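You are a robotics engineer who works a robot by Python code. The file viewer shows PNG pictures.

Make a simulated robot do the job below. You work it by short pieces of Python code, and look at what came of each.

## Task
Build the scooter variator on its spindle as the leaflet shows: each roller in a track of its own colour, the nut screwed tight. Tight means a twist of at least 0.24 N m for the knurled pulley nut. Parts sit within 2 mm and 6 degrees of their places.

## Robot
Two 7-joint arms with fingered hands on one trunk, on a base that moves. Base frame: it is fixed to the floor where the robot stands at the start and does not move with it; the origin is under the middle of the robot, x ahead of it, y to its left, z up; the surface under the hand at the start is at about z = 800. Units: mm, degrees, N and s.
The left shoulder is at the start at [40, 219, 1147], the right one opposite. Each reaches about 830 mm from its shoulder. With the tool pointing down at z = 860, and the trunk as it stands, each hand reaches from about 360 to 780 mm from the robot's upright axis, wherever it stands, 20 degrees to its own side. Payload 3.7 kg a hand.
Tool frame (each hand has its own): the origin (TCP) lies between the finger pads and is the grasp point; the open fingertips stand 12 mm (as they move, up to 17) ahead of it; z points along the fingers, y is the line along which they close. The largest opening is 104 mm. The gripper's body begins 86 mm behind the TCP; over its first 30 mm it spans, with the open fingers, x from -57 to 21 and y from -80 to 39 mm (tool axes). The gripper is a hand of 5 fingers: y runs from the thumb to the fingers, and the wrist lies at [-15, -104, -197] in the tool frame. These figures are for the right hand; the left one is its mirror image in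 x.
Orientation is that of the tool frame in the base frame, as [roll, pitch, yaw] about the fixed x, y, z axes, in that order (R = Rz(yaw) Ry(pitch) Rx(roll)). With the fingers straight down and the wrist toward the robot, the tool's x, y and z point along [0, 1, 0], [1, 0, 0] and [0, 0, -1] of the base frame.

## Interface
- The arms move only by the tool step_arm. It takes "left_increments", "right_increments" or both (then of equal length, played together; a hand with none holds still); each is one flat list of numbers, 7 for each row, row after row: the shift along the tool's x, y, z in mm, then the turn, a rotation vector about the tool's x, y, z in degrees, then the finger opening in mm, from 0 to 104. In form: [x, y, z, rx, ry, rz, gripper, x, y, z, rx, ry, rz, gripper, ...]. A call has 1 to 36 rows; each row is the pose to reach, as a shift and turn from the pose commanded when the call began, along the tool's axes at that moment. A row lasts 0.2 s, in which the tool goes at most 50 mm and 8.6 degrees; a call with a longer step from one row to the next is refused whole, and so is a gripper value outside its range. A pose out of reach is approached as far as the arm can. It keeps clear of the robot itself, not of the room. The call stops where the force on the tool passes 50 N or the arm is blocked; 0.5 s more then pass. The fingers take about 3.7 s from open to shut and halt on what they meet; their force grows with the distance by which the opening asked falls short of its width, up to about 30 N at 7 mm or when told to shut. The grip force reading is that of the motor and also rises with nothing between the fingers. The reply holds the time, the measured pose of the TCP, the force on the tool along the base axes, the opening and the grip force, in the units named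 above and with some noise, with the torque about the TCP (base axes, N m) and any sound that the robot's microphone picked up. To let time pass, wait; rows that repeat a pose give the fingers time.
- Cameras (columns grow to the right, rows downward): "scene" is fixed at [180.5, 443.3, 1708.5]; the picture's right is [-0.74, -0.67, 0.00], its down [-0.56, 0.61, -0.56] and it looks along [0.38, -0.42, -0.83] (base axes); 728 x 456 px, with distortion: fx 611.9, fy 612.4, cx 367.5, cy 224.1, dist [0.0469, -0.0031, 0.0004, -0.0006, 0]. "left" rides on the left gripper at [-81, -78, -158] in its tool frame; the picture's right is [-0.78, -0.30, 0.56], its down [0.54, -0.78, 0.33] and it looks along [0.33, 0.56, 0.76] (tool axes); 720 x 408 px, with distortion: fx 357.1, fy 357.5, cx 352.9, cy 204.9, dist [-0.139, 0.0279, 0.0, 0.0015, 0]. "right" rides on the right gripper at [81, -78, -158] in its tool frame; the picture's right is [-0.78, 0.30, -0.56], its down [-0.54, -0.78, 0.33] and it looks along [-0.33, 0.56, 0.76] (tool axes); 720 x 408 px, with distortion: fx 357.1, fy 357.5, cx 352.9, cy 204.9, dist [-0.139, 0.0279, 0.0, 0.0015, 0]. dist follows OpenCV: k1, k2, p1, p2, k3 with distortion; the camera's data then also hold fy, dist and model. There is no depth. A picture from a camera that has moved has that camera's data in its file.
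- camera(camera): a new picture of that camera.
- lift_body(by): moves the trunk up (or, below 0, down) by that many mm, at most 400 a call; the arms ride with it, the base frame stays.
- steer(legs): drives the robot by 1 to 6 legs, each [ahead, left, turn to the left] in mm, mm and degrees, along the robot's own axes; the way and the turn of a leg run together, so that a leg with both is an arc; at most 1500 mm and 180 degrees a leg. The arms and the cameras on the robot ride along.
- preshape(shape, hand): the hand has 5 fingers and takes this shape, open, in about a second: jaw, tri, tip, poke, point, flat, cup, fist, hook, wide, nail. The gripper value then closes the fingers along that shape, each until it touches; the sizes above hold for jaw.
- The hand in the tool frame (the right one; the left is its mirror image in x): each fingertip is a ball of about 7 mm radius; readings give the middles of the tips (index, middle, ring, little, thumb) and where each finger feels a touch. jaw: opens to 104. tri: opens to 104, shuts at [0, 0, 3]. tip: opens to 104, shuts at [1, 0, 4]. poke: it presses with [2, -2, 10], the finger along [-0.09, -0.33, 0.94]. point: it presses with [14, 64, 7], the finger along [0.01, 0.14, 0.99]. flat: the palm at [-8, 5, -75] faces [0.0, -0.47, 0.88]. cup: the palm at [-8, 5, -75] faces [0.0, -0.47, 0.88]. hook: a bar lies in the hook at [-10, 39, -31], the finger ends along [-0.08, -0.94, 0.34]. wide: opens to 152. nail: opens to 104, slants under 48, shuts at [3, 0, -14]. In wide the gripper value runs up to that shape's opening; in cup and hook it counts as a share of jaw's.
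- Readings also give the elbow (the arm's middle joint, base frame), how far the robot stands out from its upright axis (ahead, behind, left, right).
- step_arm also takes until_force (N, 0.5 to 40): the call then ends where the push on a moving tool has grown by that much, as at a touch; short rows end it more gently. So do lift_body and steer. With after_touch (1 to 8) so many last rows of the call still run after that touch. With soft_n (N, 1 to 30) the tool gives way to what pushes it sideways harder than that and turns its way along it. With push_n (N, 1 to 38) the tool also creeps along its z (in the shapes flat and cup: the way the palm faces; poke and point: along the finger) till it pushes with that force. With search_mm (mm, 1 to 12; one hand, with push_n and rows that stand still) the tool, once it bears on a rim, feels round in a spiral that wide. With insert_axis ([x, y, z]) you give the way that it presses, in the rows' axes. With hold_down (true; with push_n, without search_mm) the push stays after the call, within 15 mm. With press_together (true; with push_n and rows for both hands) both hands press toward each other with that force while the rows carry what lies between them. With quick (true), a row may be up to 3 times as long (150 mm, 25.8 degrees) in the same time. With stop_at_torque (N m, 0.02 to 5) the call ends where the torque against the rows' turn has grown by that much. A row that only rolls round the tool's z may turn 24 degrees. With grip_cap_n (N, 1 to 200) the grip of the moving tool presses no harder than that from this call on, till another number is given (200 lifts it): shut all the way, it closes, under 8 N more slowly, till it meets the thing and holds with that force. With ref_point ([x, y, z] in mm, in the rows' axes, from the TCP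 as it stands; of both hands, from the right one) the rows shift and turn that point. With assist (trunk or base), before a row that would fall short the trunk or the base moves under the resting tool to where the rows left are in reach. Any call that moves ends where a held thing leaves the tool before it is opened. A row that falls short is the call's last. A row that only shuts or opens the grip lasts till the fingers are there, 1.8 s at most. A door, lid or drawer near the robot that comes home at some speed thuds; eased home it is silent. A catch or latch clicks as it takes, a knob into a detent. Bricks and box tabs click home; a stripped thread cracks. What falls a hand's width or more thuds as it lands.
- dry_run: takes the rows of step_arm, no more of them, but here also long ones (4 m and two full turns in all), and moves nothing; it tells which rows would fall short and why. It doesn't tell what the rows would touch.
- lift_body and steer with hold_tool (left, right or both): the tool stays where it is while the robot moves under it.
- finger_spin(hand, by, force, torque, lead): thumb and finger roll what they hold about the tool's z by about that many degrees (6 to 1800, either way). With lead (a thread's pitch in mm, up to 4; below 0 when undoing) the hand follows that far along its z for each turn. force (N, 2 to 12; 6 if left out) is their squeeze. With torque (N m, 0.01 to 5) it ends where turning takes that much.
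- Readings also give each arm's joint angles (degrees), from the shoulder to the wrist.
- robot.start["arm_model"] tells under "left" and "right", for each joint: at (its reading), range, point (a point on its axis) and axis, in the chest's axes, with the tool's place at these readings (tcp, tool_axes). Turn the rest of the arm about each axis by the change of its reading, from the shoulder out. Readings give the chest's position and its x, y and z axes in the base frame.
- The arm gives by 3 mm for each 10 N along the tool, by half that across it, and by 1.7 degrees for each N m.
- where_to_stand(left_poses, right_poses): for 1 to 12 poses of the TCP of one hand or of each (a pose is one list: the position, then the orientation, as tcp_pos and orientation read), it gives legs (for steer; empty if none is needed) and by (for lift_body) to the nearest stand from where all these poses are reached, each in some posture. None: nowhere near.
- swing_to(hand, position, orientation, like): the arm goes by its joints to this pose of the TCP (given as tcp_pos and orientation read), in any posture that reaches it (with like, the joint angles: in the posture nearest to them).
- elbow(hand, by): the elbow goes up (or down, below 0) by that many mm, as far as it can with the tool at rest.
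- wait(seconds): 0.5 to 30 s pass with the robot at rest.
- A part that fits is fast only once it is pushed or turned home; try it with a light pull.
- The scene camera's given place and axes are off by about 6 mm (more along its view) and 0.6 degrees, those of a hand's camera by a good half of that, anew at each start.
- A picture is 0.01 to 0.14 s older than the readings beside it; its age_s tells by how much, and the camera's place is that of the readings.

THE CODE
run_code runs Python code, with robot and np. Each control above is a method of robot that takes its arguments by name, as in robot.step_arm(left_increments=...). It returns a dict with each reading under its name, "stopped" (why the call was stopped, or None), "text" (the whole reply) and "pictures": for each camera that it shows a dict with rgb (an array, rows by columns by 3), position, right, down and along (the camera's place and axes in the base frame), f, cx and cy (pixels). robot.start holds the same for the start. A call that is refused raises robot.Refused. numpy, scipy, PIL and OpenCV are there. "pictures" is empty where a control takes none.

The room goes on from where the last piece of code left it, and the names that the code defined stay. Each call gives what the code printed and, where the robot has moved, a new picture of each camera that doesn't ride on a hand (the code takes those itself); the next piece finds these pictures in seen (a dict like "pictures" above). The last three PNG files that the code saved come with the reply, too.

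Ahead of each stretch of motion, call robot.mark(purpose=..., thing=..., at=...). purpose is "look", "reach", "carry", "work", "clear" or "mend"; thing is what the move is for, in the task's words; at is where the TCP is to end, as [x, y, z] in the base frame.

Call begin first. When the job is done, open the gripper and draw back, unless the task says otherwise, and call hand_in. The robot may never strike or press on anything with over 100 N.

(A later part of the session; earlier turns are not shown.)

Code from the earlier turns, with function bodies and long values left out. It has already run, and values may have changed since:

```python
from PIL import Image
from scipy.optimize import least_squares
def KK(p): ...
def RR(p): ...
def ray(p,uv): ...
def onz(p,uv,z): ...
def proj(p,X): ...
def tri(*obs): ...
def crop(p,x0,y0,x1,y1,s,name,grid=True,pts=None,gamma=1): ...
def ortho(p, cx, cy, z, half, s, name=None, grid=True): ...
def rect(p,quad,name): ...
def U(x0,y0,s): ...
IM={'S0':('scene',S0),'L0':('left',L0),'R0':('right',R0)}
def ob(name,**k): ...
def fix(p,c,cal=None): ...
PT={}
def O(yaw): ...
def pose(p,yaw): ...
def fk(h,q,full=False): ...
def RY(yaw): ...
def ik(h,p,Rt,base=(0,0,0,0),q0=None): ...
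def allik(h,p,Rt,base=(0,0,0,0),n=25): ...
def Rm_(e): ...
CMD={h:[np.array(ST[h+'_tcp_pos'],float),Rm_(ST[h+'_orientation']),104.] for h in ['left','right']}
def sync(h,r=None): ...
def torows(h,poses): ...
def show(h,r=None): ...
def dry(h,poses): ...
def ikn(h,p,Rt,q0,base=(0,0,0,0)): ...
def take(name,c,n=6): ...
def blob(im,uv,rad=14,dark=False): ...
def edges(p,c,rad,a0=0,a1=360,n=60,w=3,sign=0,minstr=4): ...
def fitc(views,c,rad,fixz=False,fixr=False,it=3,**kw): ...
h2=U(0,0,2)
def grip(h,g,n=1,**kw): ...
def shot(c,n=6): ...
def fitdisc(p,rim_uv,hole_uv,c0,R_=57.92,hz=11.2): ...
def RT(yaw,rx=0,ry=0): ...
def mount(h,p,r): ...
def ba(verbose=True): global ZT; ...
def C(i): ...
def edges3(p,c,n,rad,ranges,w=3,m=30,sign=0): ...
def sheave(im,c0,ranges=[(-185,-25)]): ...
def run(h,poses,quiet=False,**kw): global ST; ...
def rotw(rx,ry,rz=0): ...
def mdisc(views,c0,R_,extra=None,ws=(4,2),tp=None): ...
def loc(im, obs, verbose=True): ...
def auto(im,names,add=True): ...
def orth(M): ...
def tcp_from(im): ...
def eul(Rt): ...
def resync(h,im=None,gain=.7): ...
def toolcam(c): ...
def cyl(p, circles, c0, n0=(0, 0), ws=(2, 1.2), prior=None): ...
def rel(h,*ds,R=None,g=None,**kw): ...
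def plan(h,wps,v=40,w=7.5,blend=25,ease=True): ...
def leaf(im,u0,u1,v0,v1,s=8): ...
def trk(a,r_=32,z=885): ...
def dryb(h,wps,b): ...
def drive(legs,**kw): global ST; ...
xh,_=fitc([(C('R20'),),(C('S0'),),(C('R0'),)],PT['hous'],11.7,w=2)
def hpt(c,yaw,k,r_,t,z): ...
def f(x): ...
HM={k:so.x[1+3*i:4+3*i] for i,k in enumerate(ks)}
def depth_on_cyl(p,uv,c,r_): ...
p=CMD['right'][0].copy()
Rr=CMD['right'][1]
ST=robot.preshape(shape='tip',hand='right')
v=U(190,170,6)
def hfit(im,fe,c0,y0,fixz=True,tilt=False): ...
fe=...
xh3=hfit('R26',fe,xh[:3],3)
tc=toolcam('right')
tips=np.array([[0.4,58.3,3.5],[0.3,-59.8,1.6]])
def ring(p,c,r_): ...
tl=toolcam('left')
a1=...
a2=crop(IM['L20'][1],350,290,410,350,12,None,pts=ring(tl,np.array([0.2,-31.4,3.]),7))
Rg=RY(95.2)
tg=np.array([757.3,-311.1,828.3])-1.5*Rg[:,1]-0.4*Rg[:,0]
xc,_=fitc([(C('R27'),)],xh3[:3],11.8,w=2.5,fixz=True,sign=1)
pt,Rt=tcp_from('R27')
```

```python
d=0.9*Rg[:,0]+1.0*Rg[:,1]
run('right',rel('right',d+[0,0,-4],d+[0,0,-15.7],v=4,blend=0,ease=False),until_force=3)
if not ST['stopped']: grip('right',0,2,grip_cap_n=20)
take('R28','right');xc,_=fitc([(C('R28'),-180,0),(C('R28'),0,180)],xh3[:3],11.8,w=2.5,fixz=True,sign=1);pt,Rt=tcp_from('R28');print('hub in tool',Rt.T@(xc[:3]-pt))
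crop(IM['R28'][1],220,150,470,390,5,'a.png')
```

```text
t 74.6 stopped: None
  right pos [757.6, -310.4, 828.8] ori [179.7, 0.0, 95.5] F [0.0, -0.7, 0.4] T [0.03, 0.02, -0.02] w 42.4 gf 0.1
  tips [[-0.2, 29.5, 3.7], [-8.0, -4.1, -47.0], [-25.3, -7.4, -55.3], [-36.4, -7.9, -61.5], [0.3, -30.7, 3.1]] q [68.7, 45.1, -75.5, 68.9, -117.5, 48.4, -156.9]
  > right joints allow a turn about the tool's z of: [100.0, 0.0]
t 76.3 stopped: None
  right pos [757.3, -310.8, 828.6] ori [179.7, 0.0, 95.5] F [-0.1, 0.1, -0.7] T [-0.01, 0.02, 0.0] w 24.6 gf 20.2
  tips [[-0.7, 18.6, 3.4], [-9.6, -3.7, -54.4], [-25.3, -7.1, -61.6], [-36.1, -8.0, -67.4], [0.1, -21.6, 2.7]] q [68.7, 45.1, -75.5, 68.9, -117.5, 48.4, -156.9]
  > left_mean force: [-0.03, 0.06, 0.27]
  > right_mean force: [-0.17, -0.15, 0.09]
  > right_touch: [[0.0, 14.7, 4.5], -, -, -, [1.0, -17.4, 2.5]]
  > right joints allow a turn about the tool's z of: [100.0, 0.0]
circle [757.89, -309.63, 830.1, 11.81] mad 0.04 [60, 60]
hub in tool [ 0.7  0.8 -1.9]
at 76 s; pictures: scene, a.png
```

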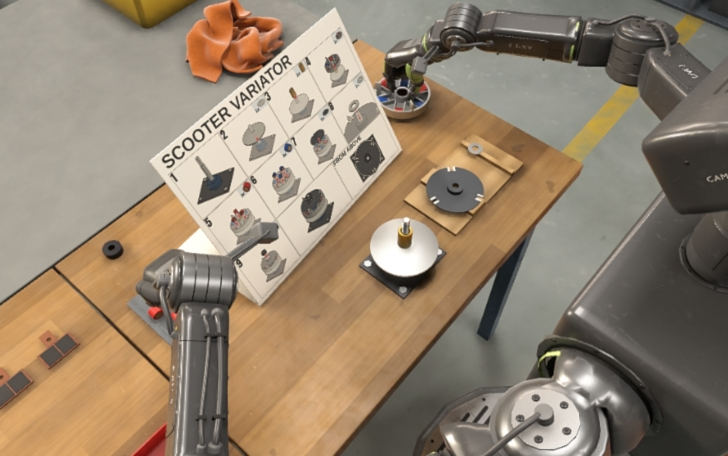

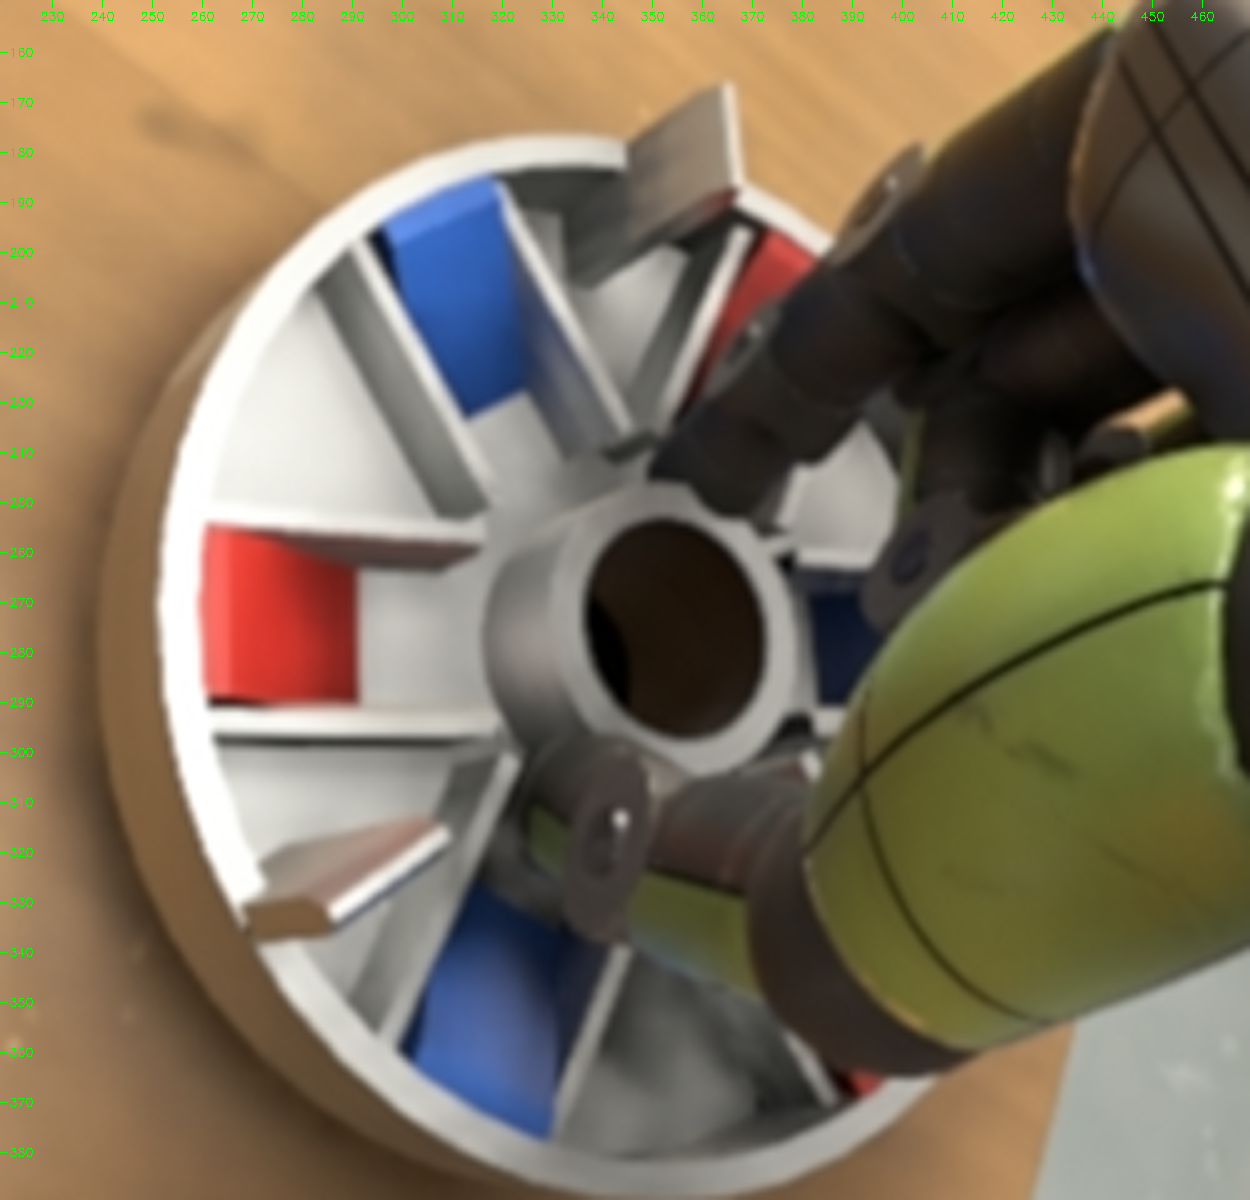

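```python
robot.mark(purpose='carry',thing='roller housing',at=[506,-17,884])
run('right',rel('right',[-2,0,20],v=7))
take('R29','right')
print(blob('R28',(355,275),28,True),blob('R29',(355,275),28,True))
crop(IM['R29'][1],220,150,470,390,5,'a.png')
path=plan('right',[([730,-305,880],None,None),([590,-200,965],RY(108),None),([506,-17,962],RY(123),None)],v=25,blend=50);dry('right',path+[(np.array([506,-17,884]),RY(123),0)])
```

```text
t 77.8 stopped: None
  right pos [754.6, -312.3, 847.7] ori [179.8, 0.0, 95.5] F [0.1, -0.4, -2.5] T [0.01, -0.03, -0.02] w 24.6 gf 20.0
  tips [[-0.7, 18.6, 3.4], [-8.6, -2.8, -59.3], [-25.1, -4.9, -65.2], [-36.7, -6.2, -69.7], [1.4, -21.8, 2.7]] q [70.4, 46.2, -75.1, 70.9, -116.8, 50.9, -156.7]
  > right_touch: [[-0.3, 14.9, 3.9], -, -, -, [1.3, -17.1, 2.9]]
  > right joints allow a turn about the tool's z of: [100.0, -10.0]
[354.4 275.2] [354.1 275.1]
every row is in reach
right fingertips at the last pose, as now bent (base frame): [[519.0, -9.0, 879.0], [507.0, -28.0, 942.0], [514.0, -42.0, 948.0], [519.0, -53.0, 953.0], [485.0, -30.0, 880.0]]
at 78 s; pictures: scene, a.png
```

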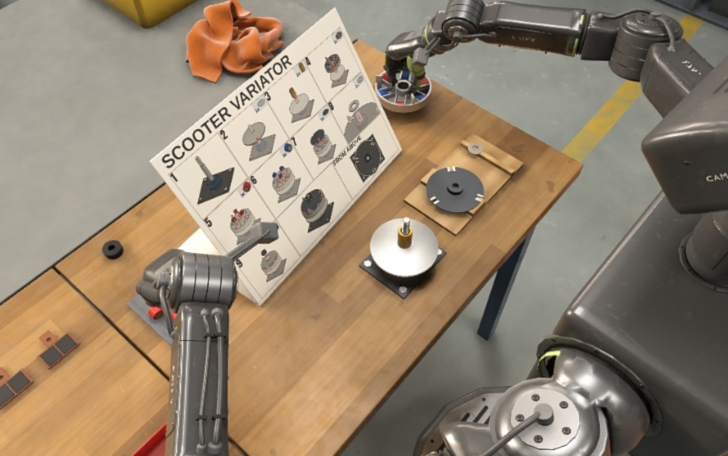

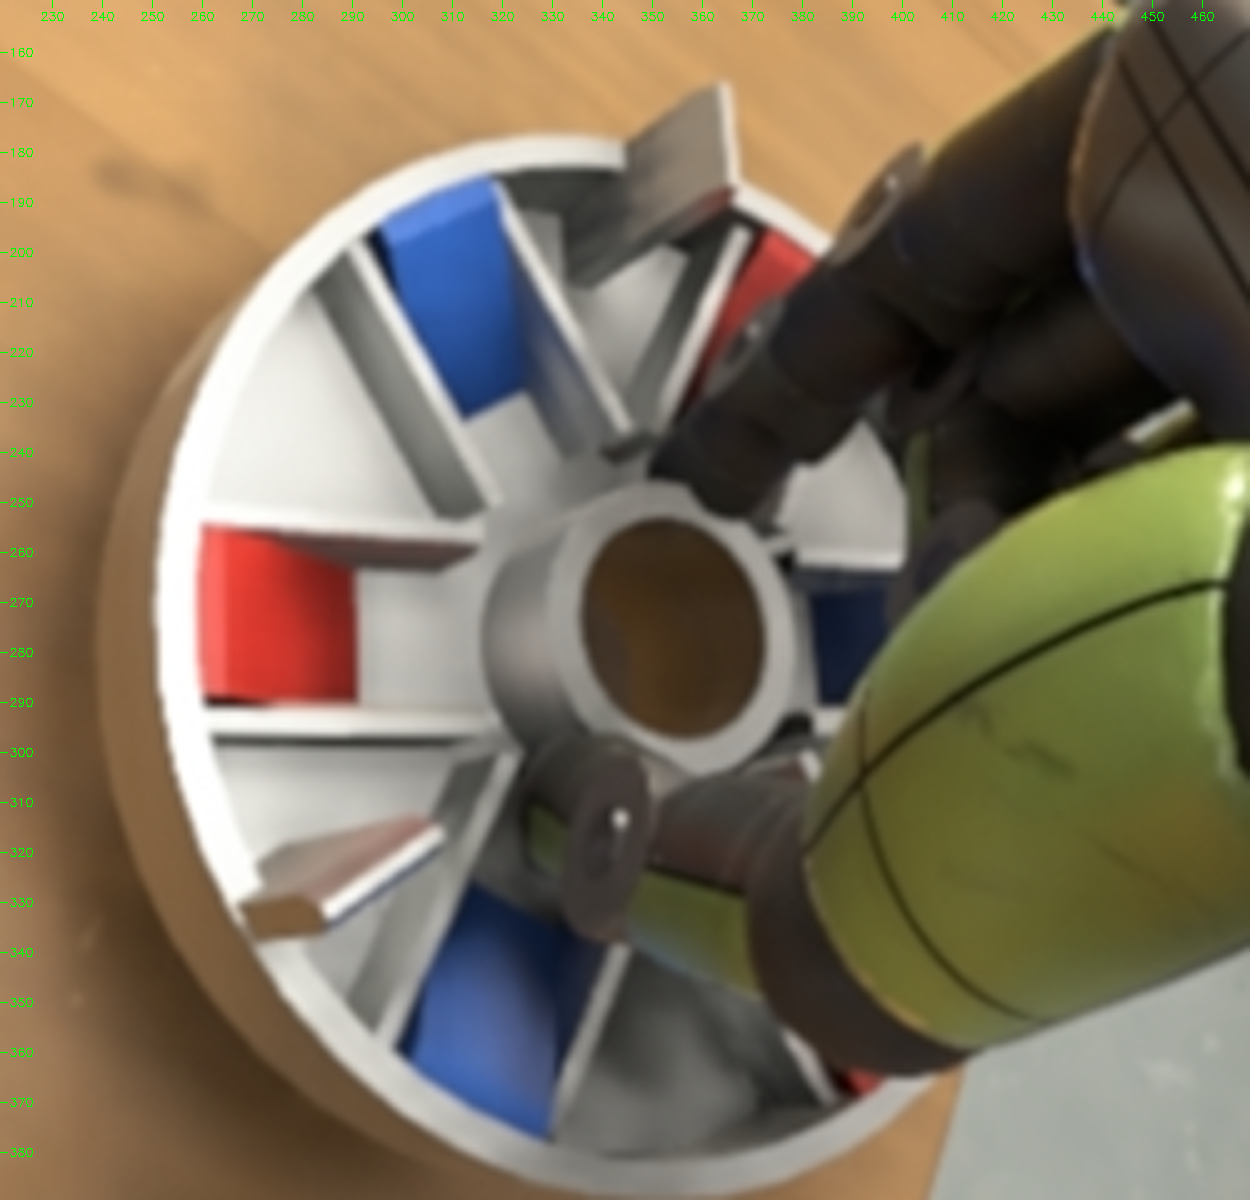

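```python
v=U(220,150,5)
FE29=[('c',0,0,v(673,628)),('wall_in',1,-1,v(630,428)),('wall_in',1,1,v(492,505)),('wall_in',3,-1,v(512,755)),('wall_out',0,1,v(744,230)),('wall_out',1,1,v(355,243)),('fin_out',.5,0,v(721,85)),('fin_out',2.5,0,v(326,916)),('fin_in',2.5,0,v(441,831)),('ramp1',2,-1,v(203,523)),('ramp1',2,1,v(205,698))]
pt,Rt=tcp_from('R29');x=hfit('R29',FE29,pt+[0,0,2],3,fixz=False,tilt=True);print(Rt.T@(x[:3]-pt),eul(Rt))
yw=eul(Rt)[2]+31.3-x[3]-0.3;print(yw)
Rg=RY(yw);tg=np.r_[PT['sp_top'][:2],958]-0.7*Rg[:,0]-0.8*Rg[:,1]
run('right',plan('right',[([730,-305,880],None,None),([590,-200,965],RY(108),None),(tg+[0,0,2],Rg,None)],v=25,blend=50))
crop(take('R30','right'),0,0,720,408,2,'a.png');crop(IM['R30'][1],220,150,470,390,5,'b.png')
crop(take('S30','scene'),350,150,470,310,7,'c.png')
```

```text
housing [757.81, -311.97, 847.92, 2.13, -0.53, -0.71] res 0.38
[-0.3  2.3  0.8] [179.8   0.1  95.5]
124.32363804428373
t 82.8 stopped: None
  right pos [505.8, -19.9, 958.6] ori [-179.7, -0.2, 124.3] F [0.8, 0.3, -3.4] T [-0.02, -0.02, 0.02] w 23.7 gf 20.1
  tips [[0.3, 19.5, 3.3], [-8.0, -2.6, -58.7], [-25.2, -4.2, -66.4], [-36.7, -6.2, -69.7], [0.0, -21.1, 3.8]] q [78.9, 34.0, -75.6, 128.4, -123.4, 81.9, -122.5]
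  > right_touch: [[-1.0, 15.1, 4.0], -, -, -, [0.0, -17.4, 3.0]]
  > right joints allow a turn about the tool's z of: [330.0, -30.0]
at 83 s; pictures: scene, a.png, b.png, c.png
```

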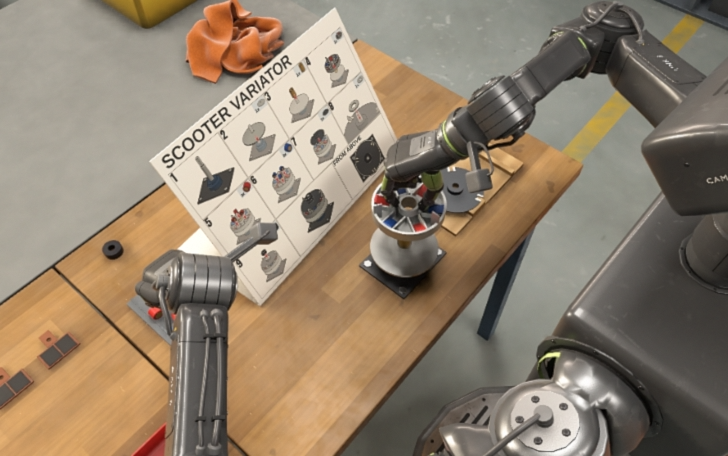

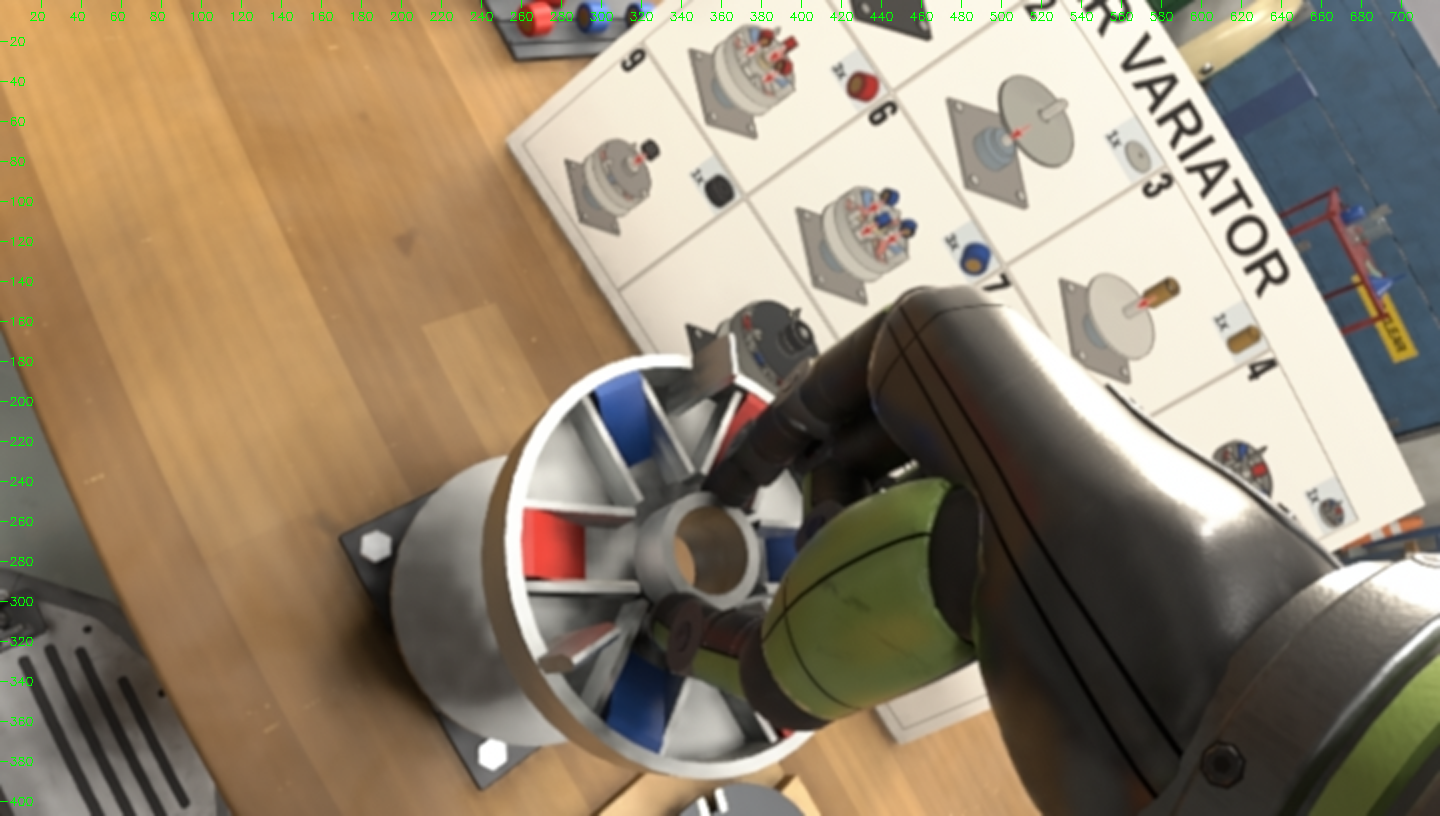

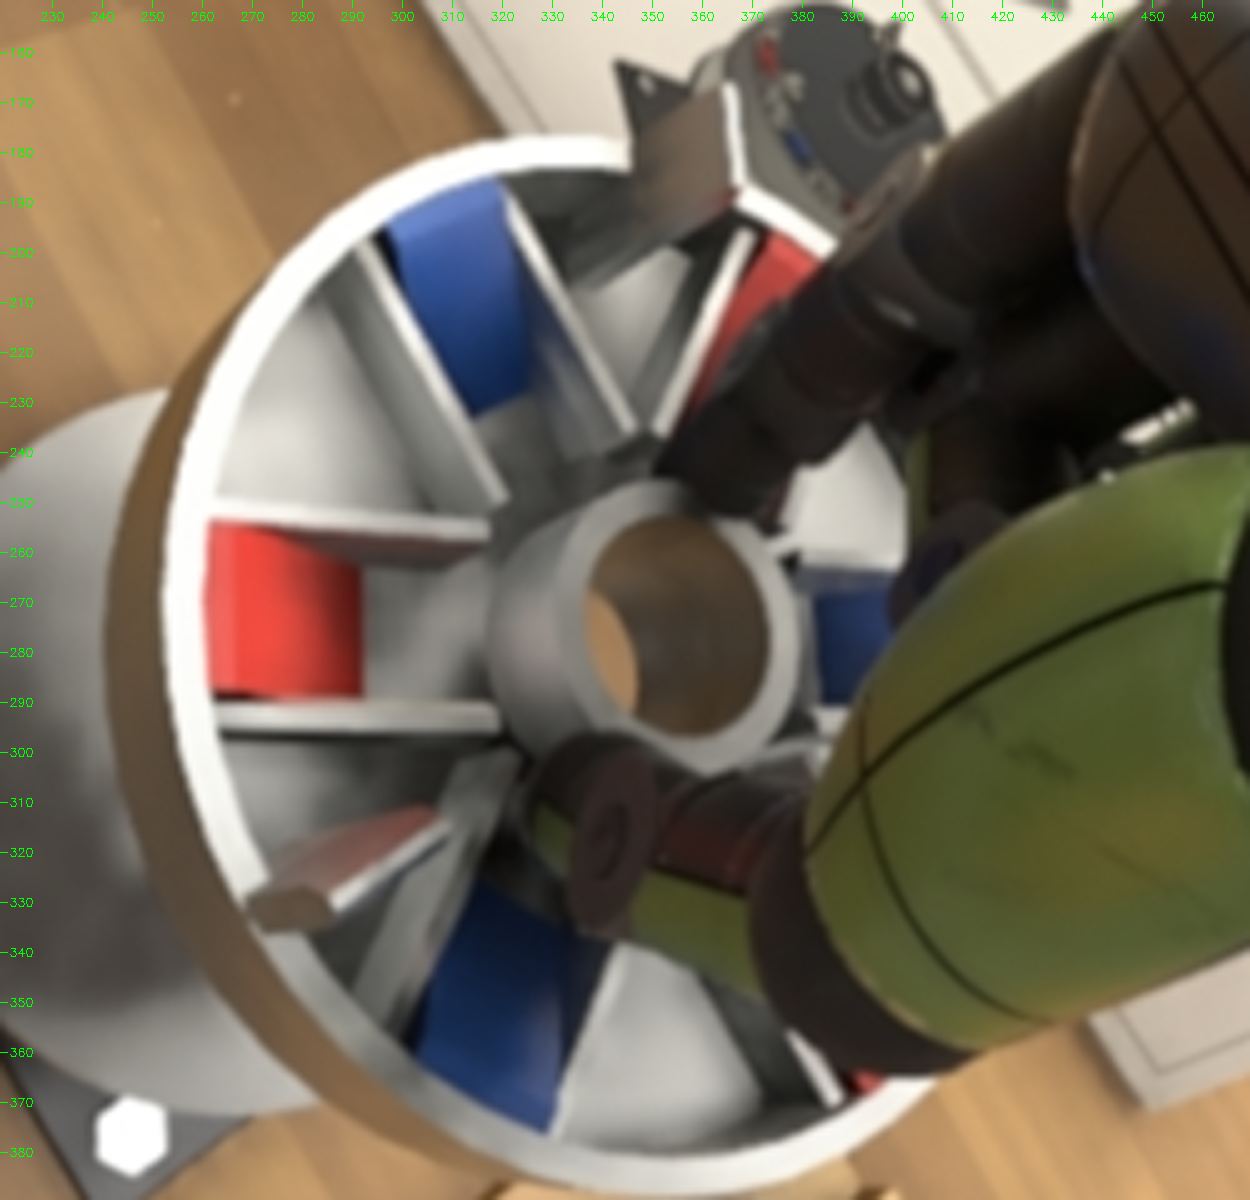

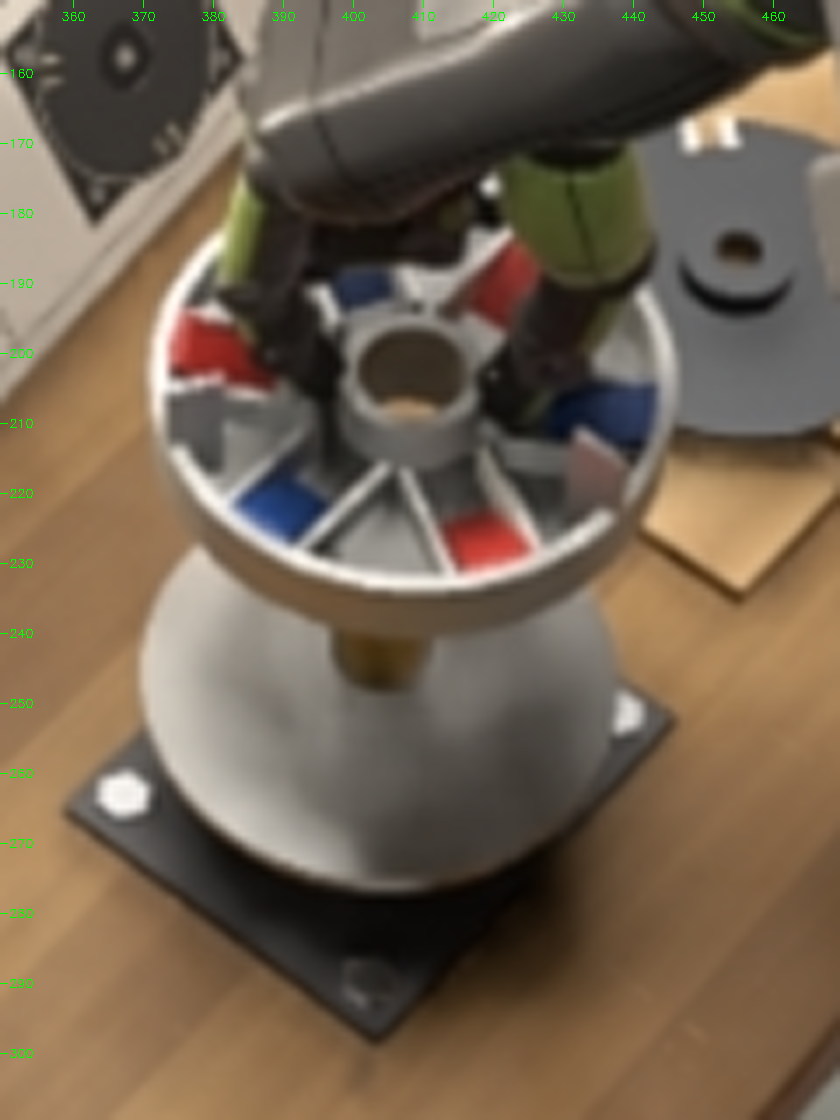

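```python
auto('R30',['b2','b3','g1','g2']);ob('leafL',R30=h2(506,141));ob('t_s3',R30=v(235,99));ob('m1',R30=h2(515,57))
ob('h30',R30=v(677,626),S0=U(350,150,7)(412,373))
ba(['sp_top','h30'])
def hous(ri,si,c0):
    x,_=fitc([(C(ri),),(C(si),)],c0,11.8,w=1.5,sign=1)
    xd,E=mdisc([(ri,[(75,175),(240,260)],-1),(si,[(20,110),(110,230)],-1)],x[:3]+[0,0,1.5],57.4,ws=(2,1.5))
    return x,xd
x,xd=hous('R30','S30',PT['h30'])
print('sleeve');fitc([(C('S19'),20,240)],np.r_[PT['sp_top'][:2],890.5],11.25,w=1.5,fixz=True,fixr=True)
print(CMD['right'][0],tcp_from('R30')[0])
```

```text
R30 err [0.41, 1.24, -0.03, 0.11, -0.04, 0.02] res {'b2': [0.2, 0.1], 'b3': [-0.1, 0.1]}
scene [5.9, -1.34, -2.91, -0.49, -0.17, -0.48] [1.9, 1.9, 1.94, 0.09, 0.1, 0.09]
left [-0.02, 0.85, -1.63, 0.01, -0.14, -0.42] [1.24, 1.14, 1.59, 0.08, 0.08, 0.08]
right [-3.04, -2.59, 0.19, -0.11, -0.15, 0.02] [1.25, 1.23, 1.59, 0.08, 0.07, 0.09]
table 799.2 1.8
h30 [507.3 -20.9 958.8] [1.3 1.2 2. ]
sp_top [506.  -16.5 920.3] [1.2 1.1 1.7]
L0 [('board1', array([-0. , -0.8]))]
circle [507.36, -20.86, 959.35, 12.01] mad 0.09 [48, 53]
disc [507.3 -20.9 959.8] tilt [0.2 0.8] mad 0.05 [80, 77]
sleeve
circle [505.98, -16.3, 890.5, 11.25] mad 0.05 [60]
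[506.8 -17.9 960. ] [506.2 -21.2 959.4]
at 83 s; pictures: none, as the robot has not moved
```

```python
run('right',plan('right',[([505.1,-15.2,955],None,None),([505.1,-15.2,927],None,None)],v=5,blend=0),until_force=4)
take('R31','right');take('S31','scene');auto('R31',['b2','b3'])
x,xd=hous('R31','S31',np.array(ST['right_tcp_pos'])+[1.2,-.2,.5]);print(tcp_from('R31')[0])
crop(IM['R31'][1],220,150,470,390,5,'b.png');crop(IM['S31'][1],350,150,470,310,7,'c.png')
```

```text
t 85.2 stopped: None
  right pos [502.4, -17.7, 925.9] ori [-179.7, -0.2, 124.3] F [-0.3, -0.1, -2.8] T [-0.01, -0.03, 0.01] w 23.7 gf 20.2
  tips [[0.3, 19.5, 3.3], [-8.0, -2.6, -58.7], [-25.2, -4.2, -66.4], [-36.7, -6.2, -69.7], [0.0, -21.1, 3.8]] q [75.1, 33.9, -78.9, 128.4, -129.3, 79.7, -121.6]
  > right_touch: [[-1.3, 15.6, 4.5], -, -, -, [0.3, -15.8, 3.2]]
  > right joints allow a turn about the tool's z of: [320.0, -30.0]
R31 err [0.27, 0.77, 0.66, 0.02, -0.03, 0.05] res {'b2': [0.0, 0.3], 'b3': [-0.0, -0.2]}
circle [504.88, -17.32, 927.09, 11.83] mad 0.14 [60, 60]
disc [505.7 -17.5 926.9] tilt [0.4 1. ] mad 0.06 [80, 74]
[504.1 -18.3 926.6]
at 85 s; pictures: scene, b.png, c.png
```

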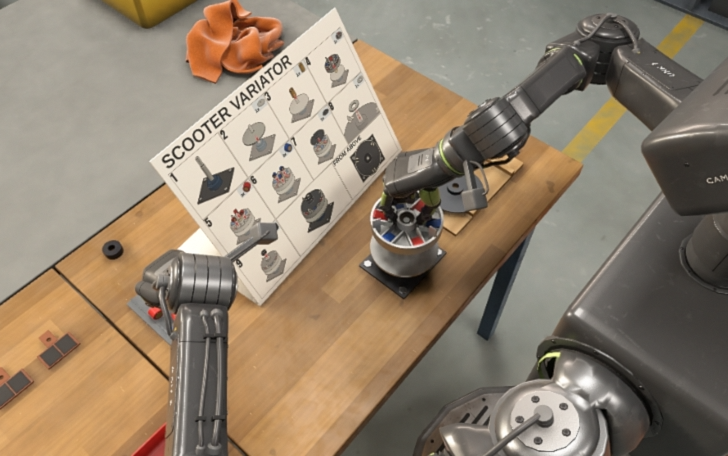

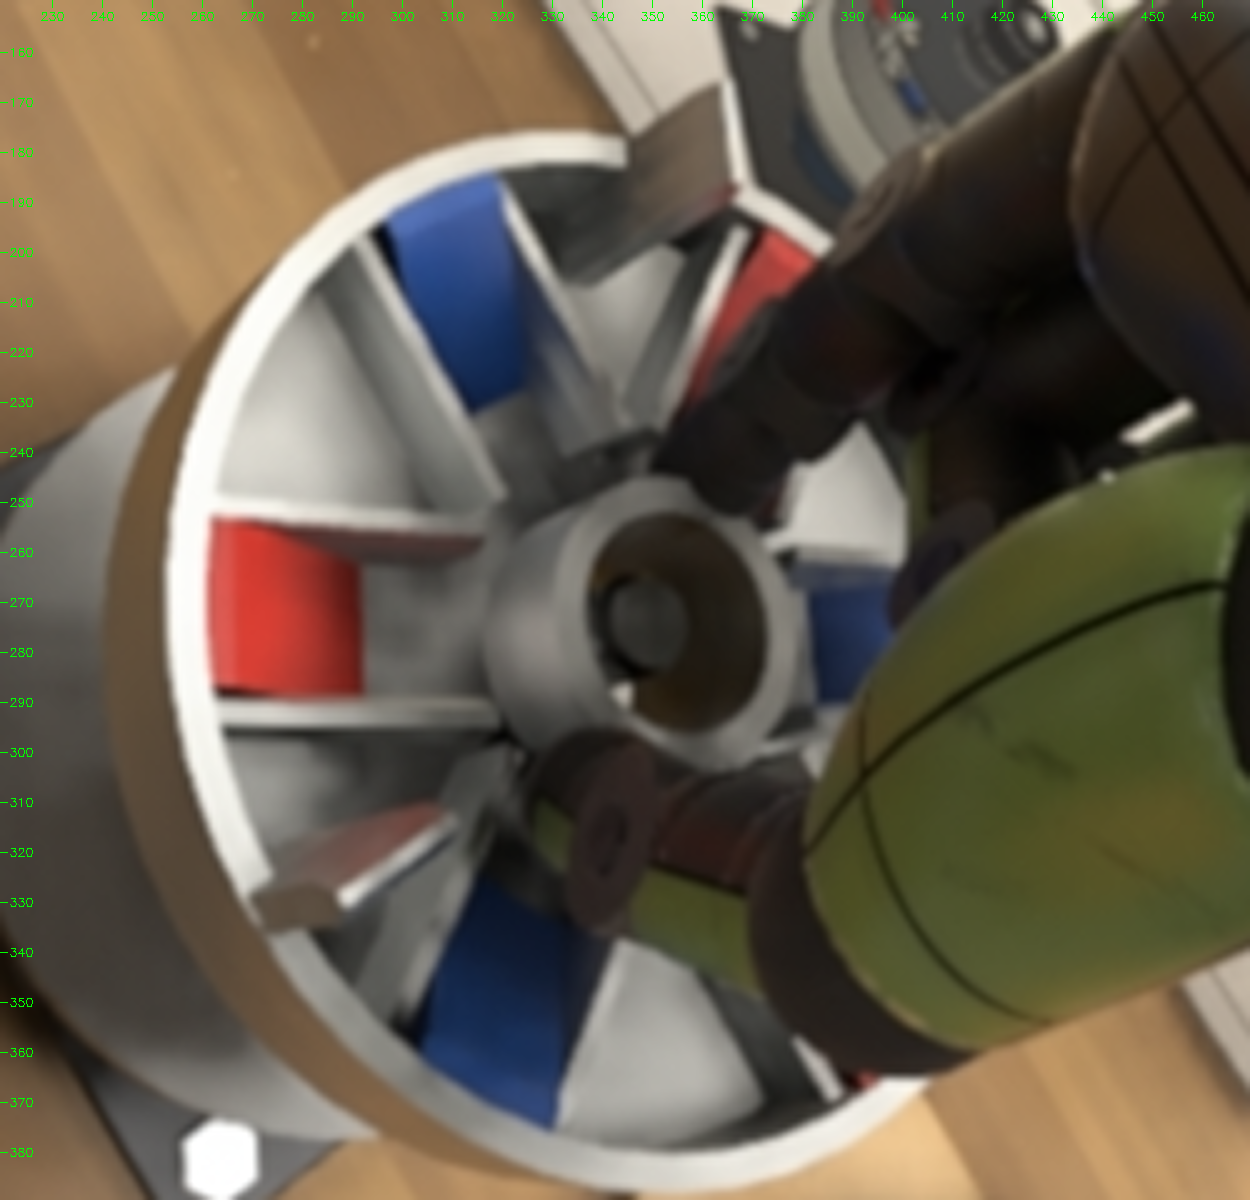

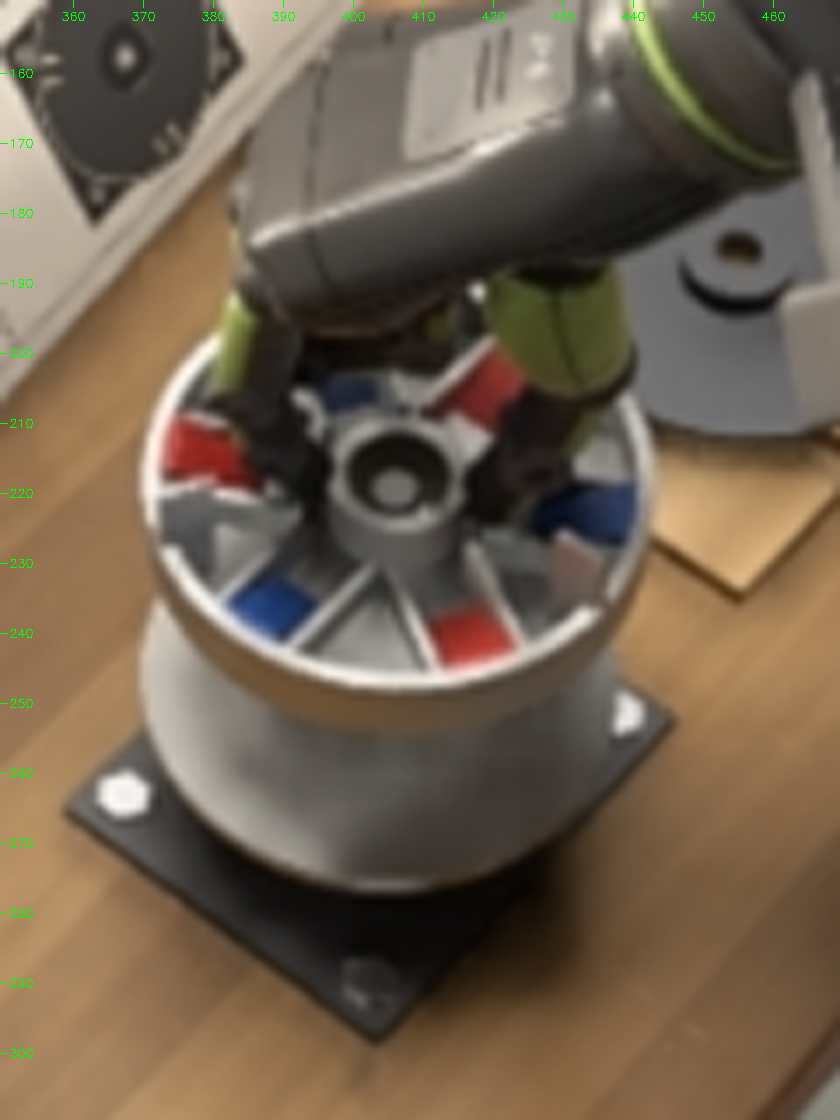

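```python
run('right',rel('right',[1,1.4,-1.5],[1,1.4,-45],v=2.2,blend=0,ease=False),until_force=4)
take('R32','right');take('S32','scene');auto('R32',['b2','b3'])
x,xd=hous('R32','S32',np.array(ST['right_tcp_pos'])+[1.2,-.2,.5]);print(tcp_from('R32')[0])
crop(IM['R32'][1],220,150,470,390,5,'b.png');crop(IM['S32'][1],350,150,470,310,7,'c.png')
```

```text
t 89.8 stopped: stopped in row 21 (right hand): the force on the tool changed by as much as was asked; the commanded pose now lies on the row's line, as far along as the tool got
  right pos [505.3, -16.4, 887.2] ori [-179.7, -0.3, 124.3] F [1.3, -0.9, -1.7] T [0.06, 0.06, 0.01] w 23.3 gf 20.0
  tips [[0.3, 19.5, 3.3], [-9.4, -1.9, -58.4], [-25.2, -4.2, -66.4], [-36.7, -6.2, -69.7], [0.0, -21.1, 3.8]] q [70.7, 34.0, -82.5, 126.9, -135.8, 76.2, -121.4]
  > right_touch: [[-0.9, 15.7, 3.3], [-5.6, 1.3, -33.5], -, -, [1.0, -17.0, 2.8]]
  > right joints allow a turn about the tool's z of: [310.0, -30.0]
  > stopped in row 21 (right hand): the force on the tool changed by as much as was asked; the commanded pose now lies on the row's line, as far along as the tool got
R32 err [0.63, 1.06, 0.07, 0.08, -0.05, 0.01] res {'b2': [0.1, 0.0], 'b3': [-0.1, 0.1]}
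circle [506.02, -16.26, 888.09, 12.26] mad 0.06 [54, 55]
disc [506.6 -16.4 887.3] tilt [0.6 0.6] mad 0.07 [80, 75]
[505.4 -17.1 886.9]
at 90 s; pictures: scene, b.png, c.png
```

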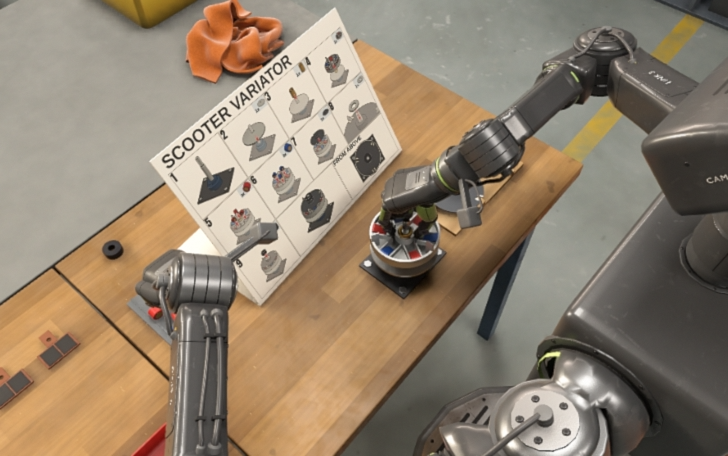

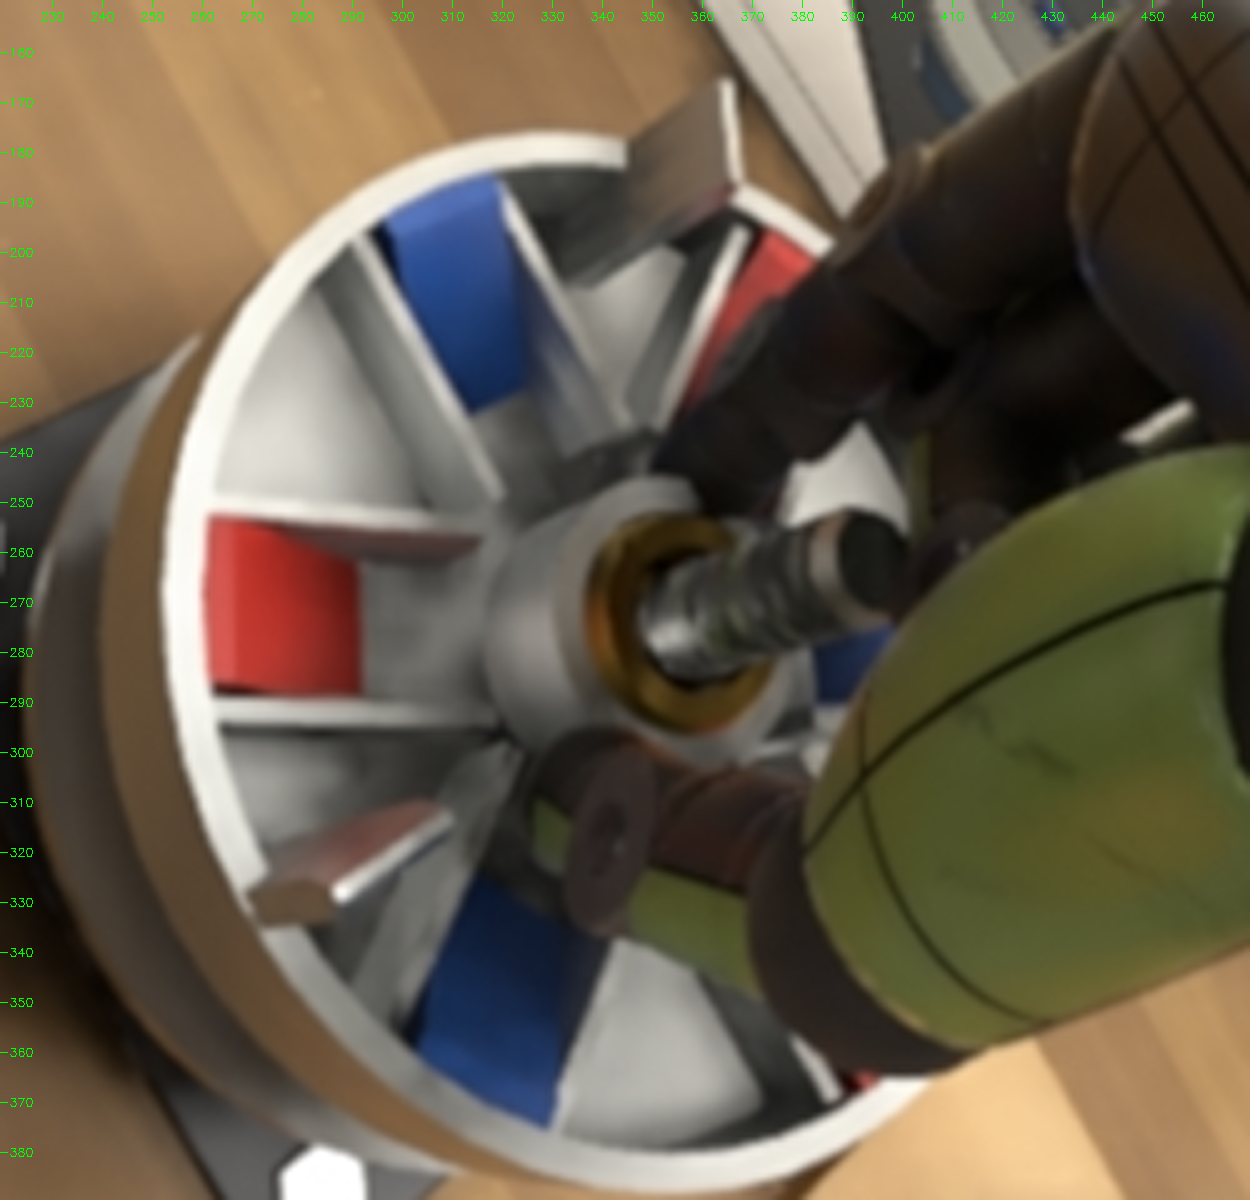

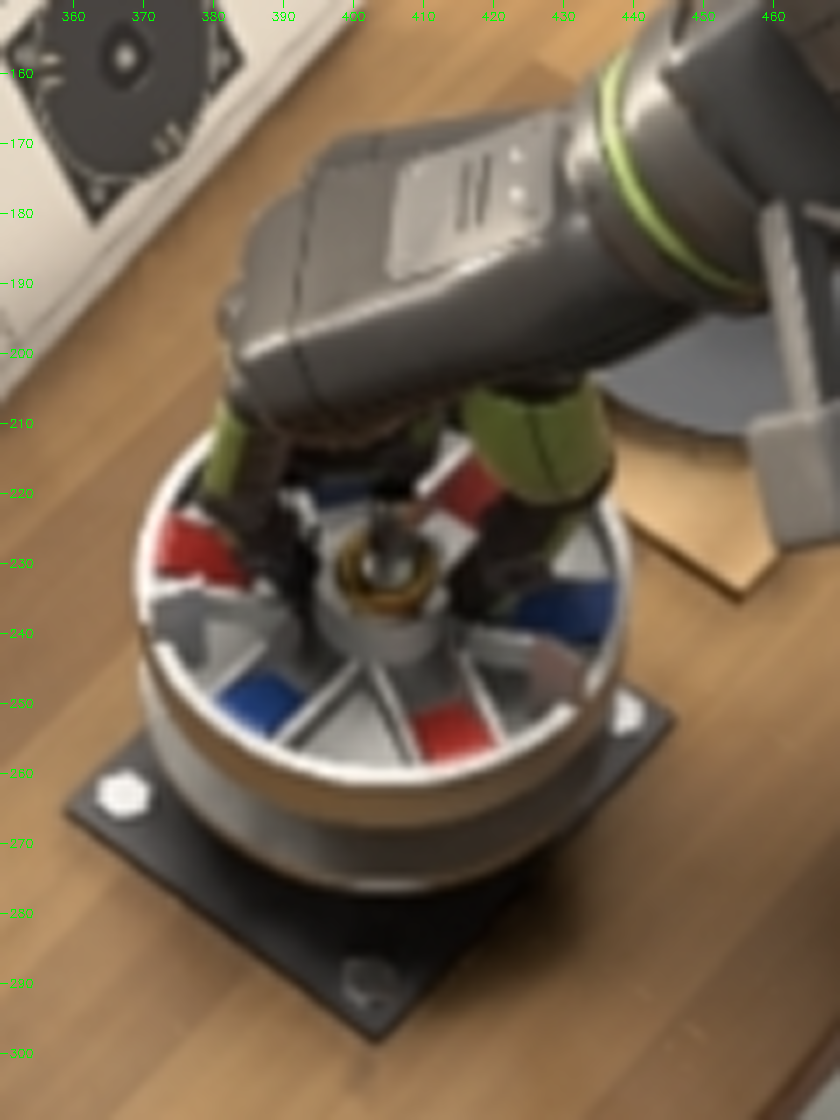

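```python
robot.mark(purpose='clear',thing='roller housing',at=[540,-330,940])
p=CMD['right'][0].copy();Rr=CMD['right'][1]
run('right',[(p+[0,0,.5],Rr,30),(p+[0,0,.5],Rr,36),(p+[0,0,1.5],Rr,40),(p+[0,0,3],Rr,42),(p+[0,0,6],Rr,42),(p+[0,0,14],Rr,42),(p+[0,0,28],Rr,42),(p+[0,0,45],Rr,44),(p+[1,-12,58],Rr,46)]+
    (lambda:(CMD.__setitem__('tmp',[p+[1,-12,58],Rr,46]),plan('tmp',[([540,-330,940],RY(105),50)],v=45),CMD.pop('tmp'))[1])())
take('S33','scene');take('L33','left');take('R33','right')
crop(IM['S33'][1],355,190,455,300,10,'a.png');crop(IM['R33'][1],0,0,720,408,2,'b.png');crop(IM['L33'][1],335,140,465,305,8,'c.png')
```

```text
t 95.3 stopped: None
  right pos [538.7, -331.4, 937.8] ori [-179.9, -0.3, 105.5] F [-0.2, -0.2, 1.0] T [0.0, 0.04, 0.02] w 48.5 gf 0.1
  tips [[-0.2, 32.6, 4.2], [-8.9, -3.6, -47.1], [-24.7, -8.2, -54.3], [-36.1, -7.8, -62.3], [0.0, -32.1, 3.1]] q [69.1, 85.5, -69.8, 122.6, -106.7, 56.1, -154.1]
  > right joints allow a turn about the tool's z of: [330.0, -10.0]
at 95 s; pictures: scene, a.png, b.png, c.png
```

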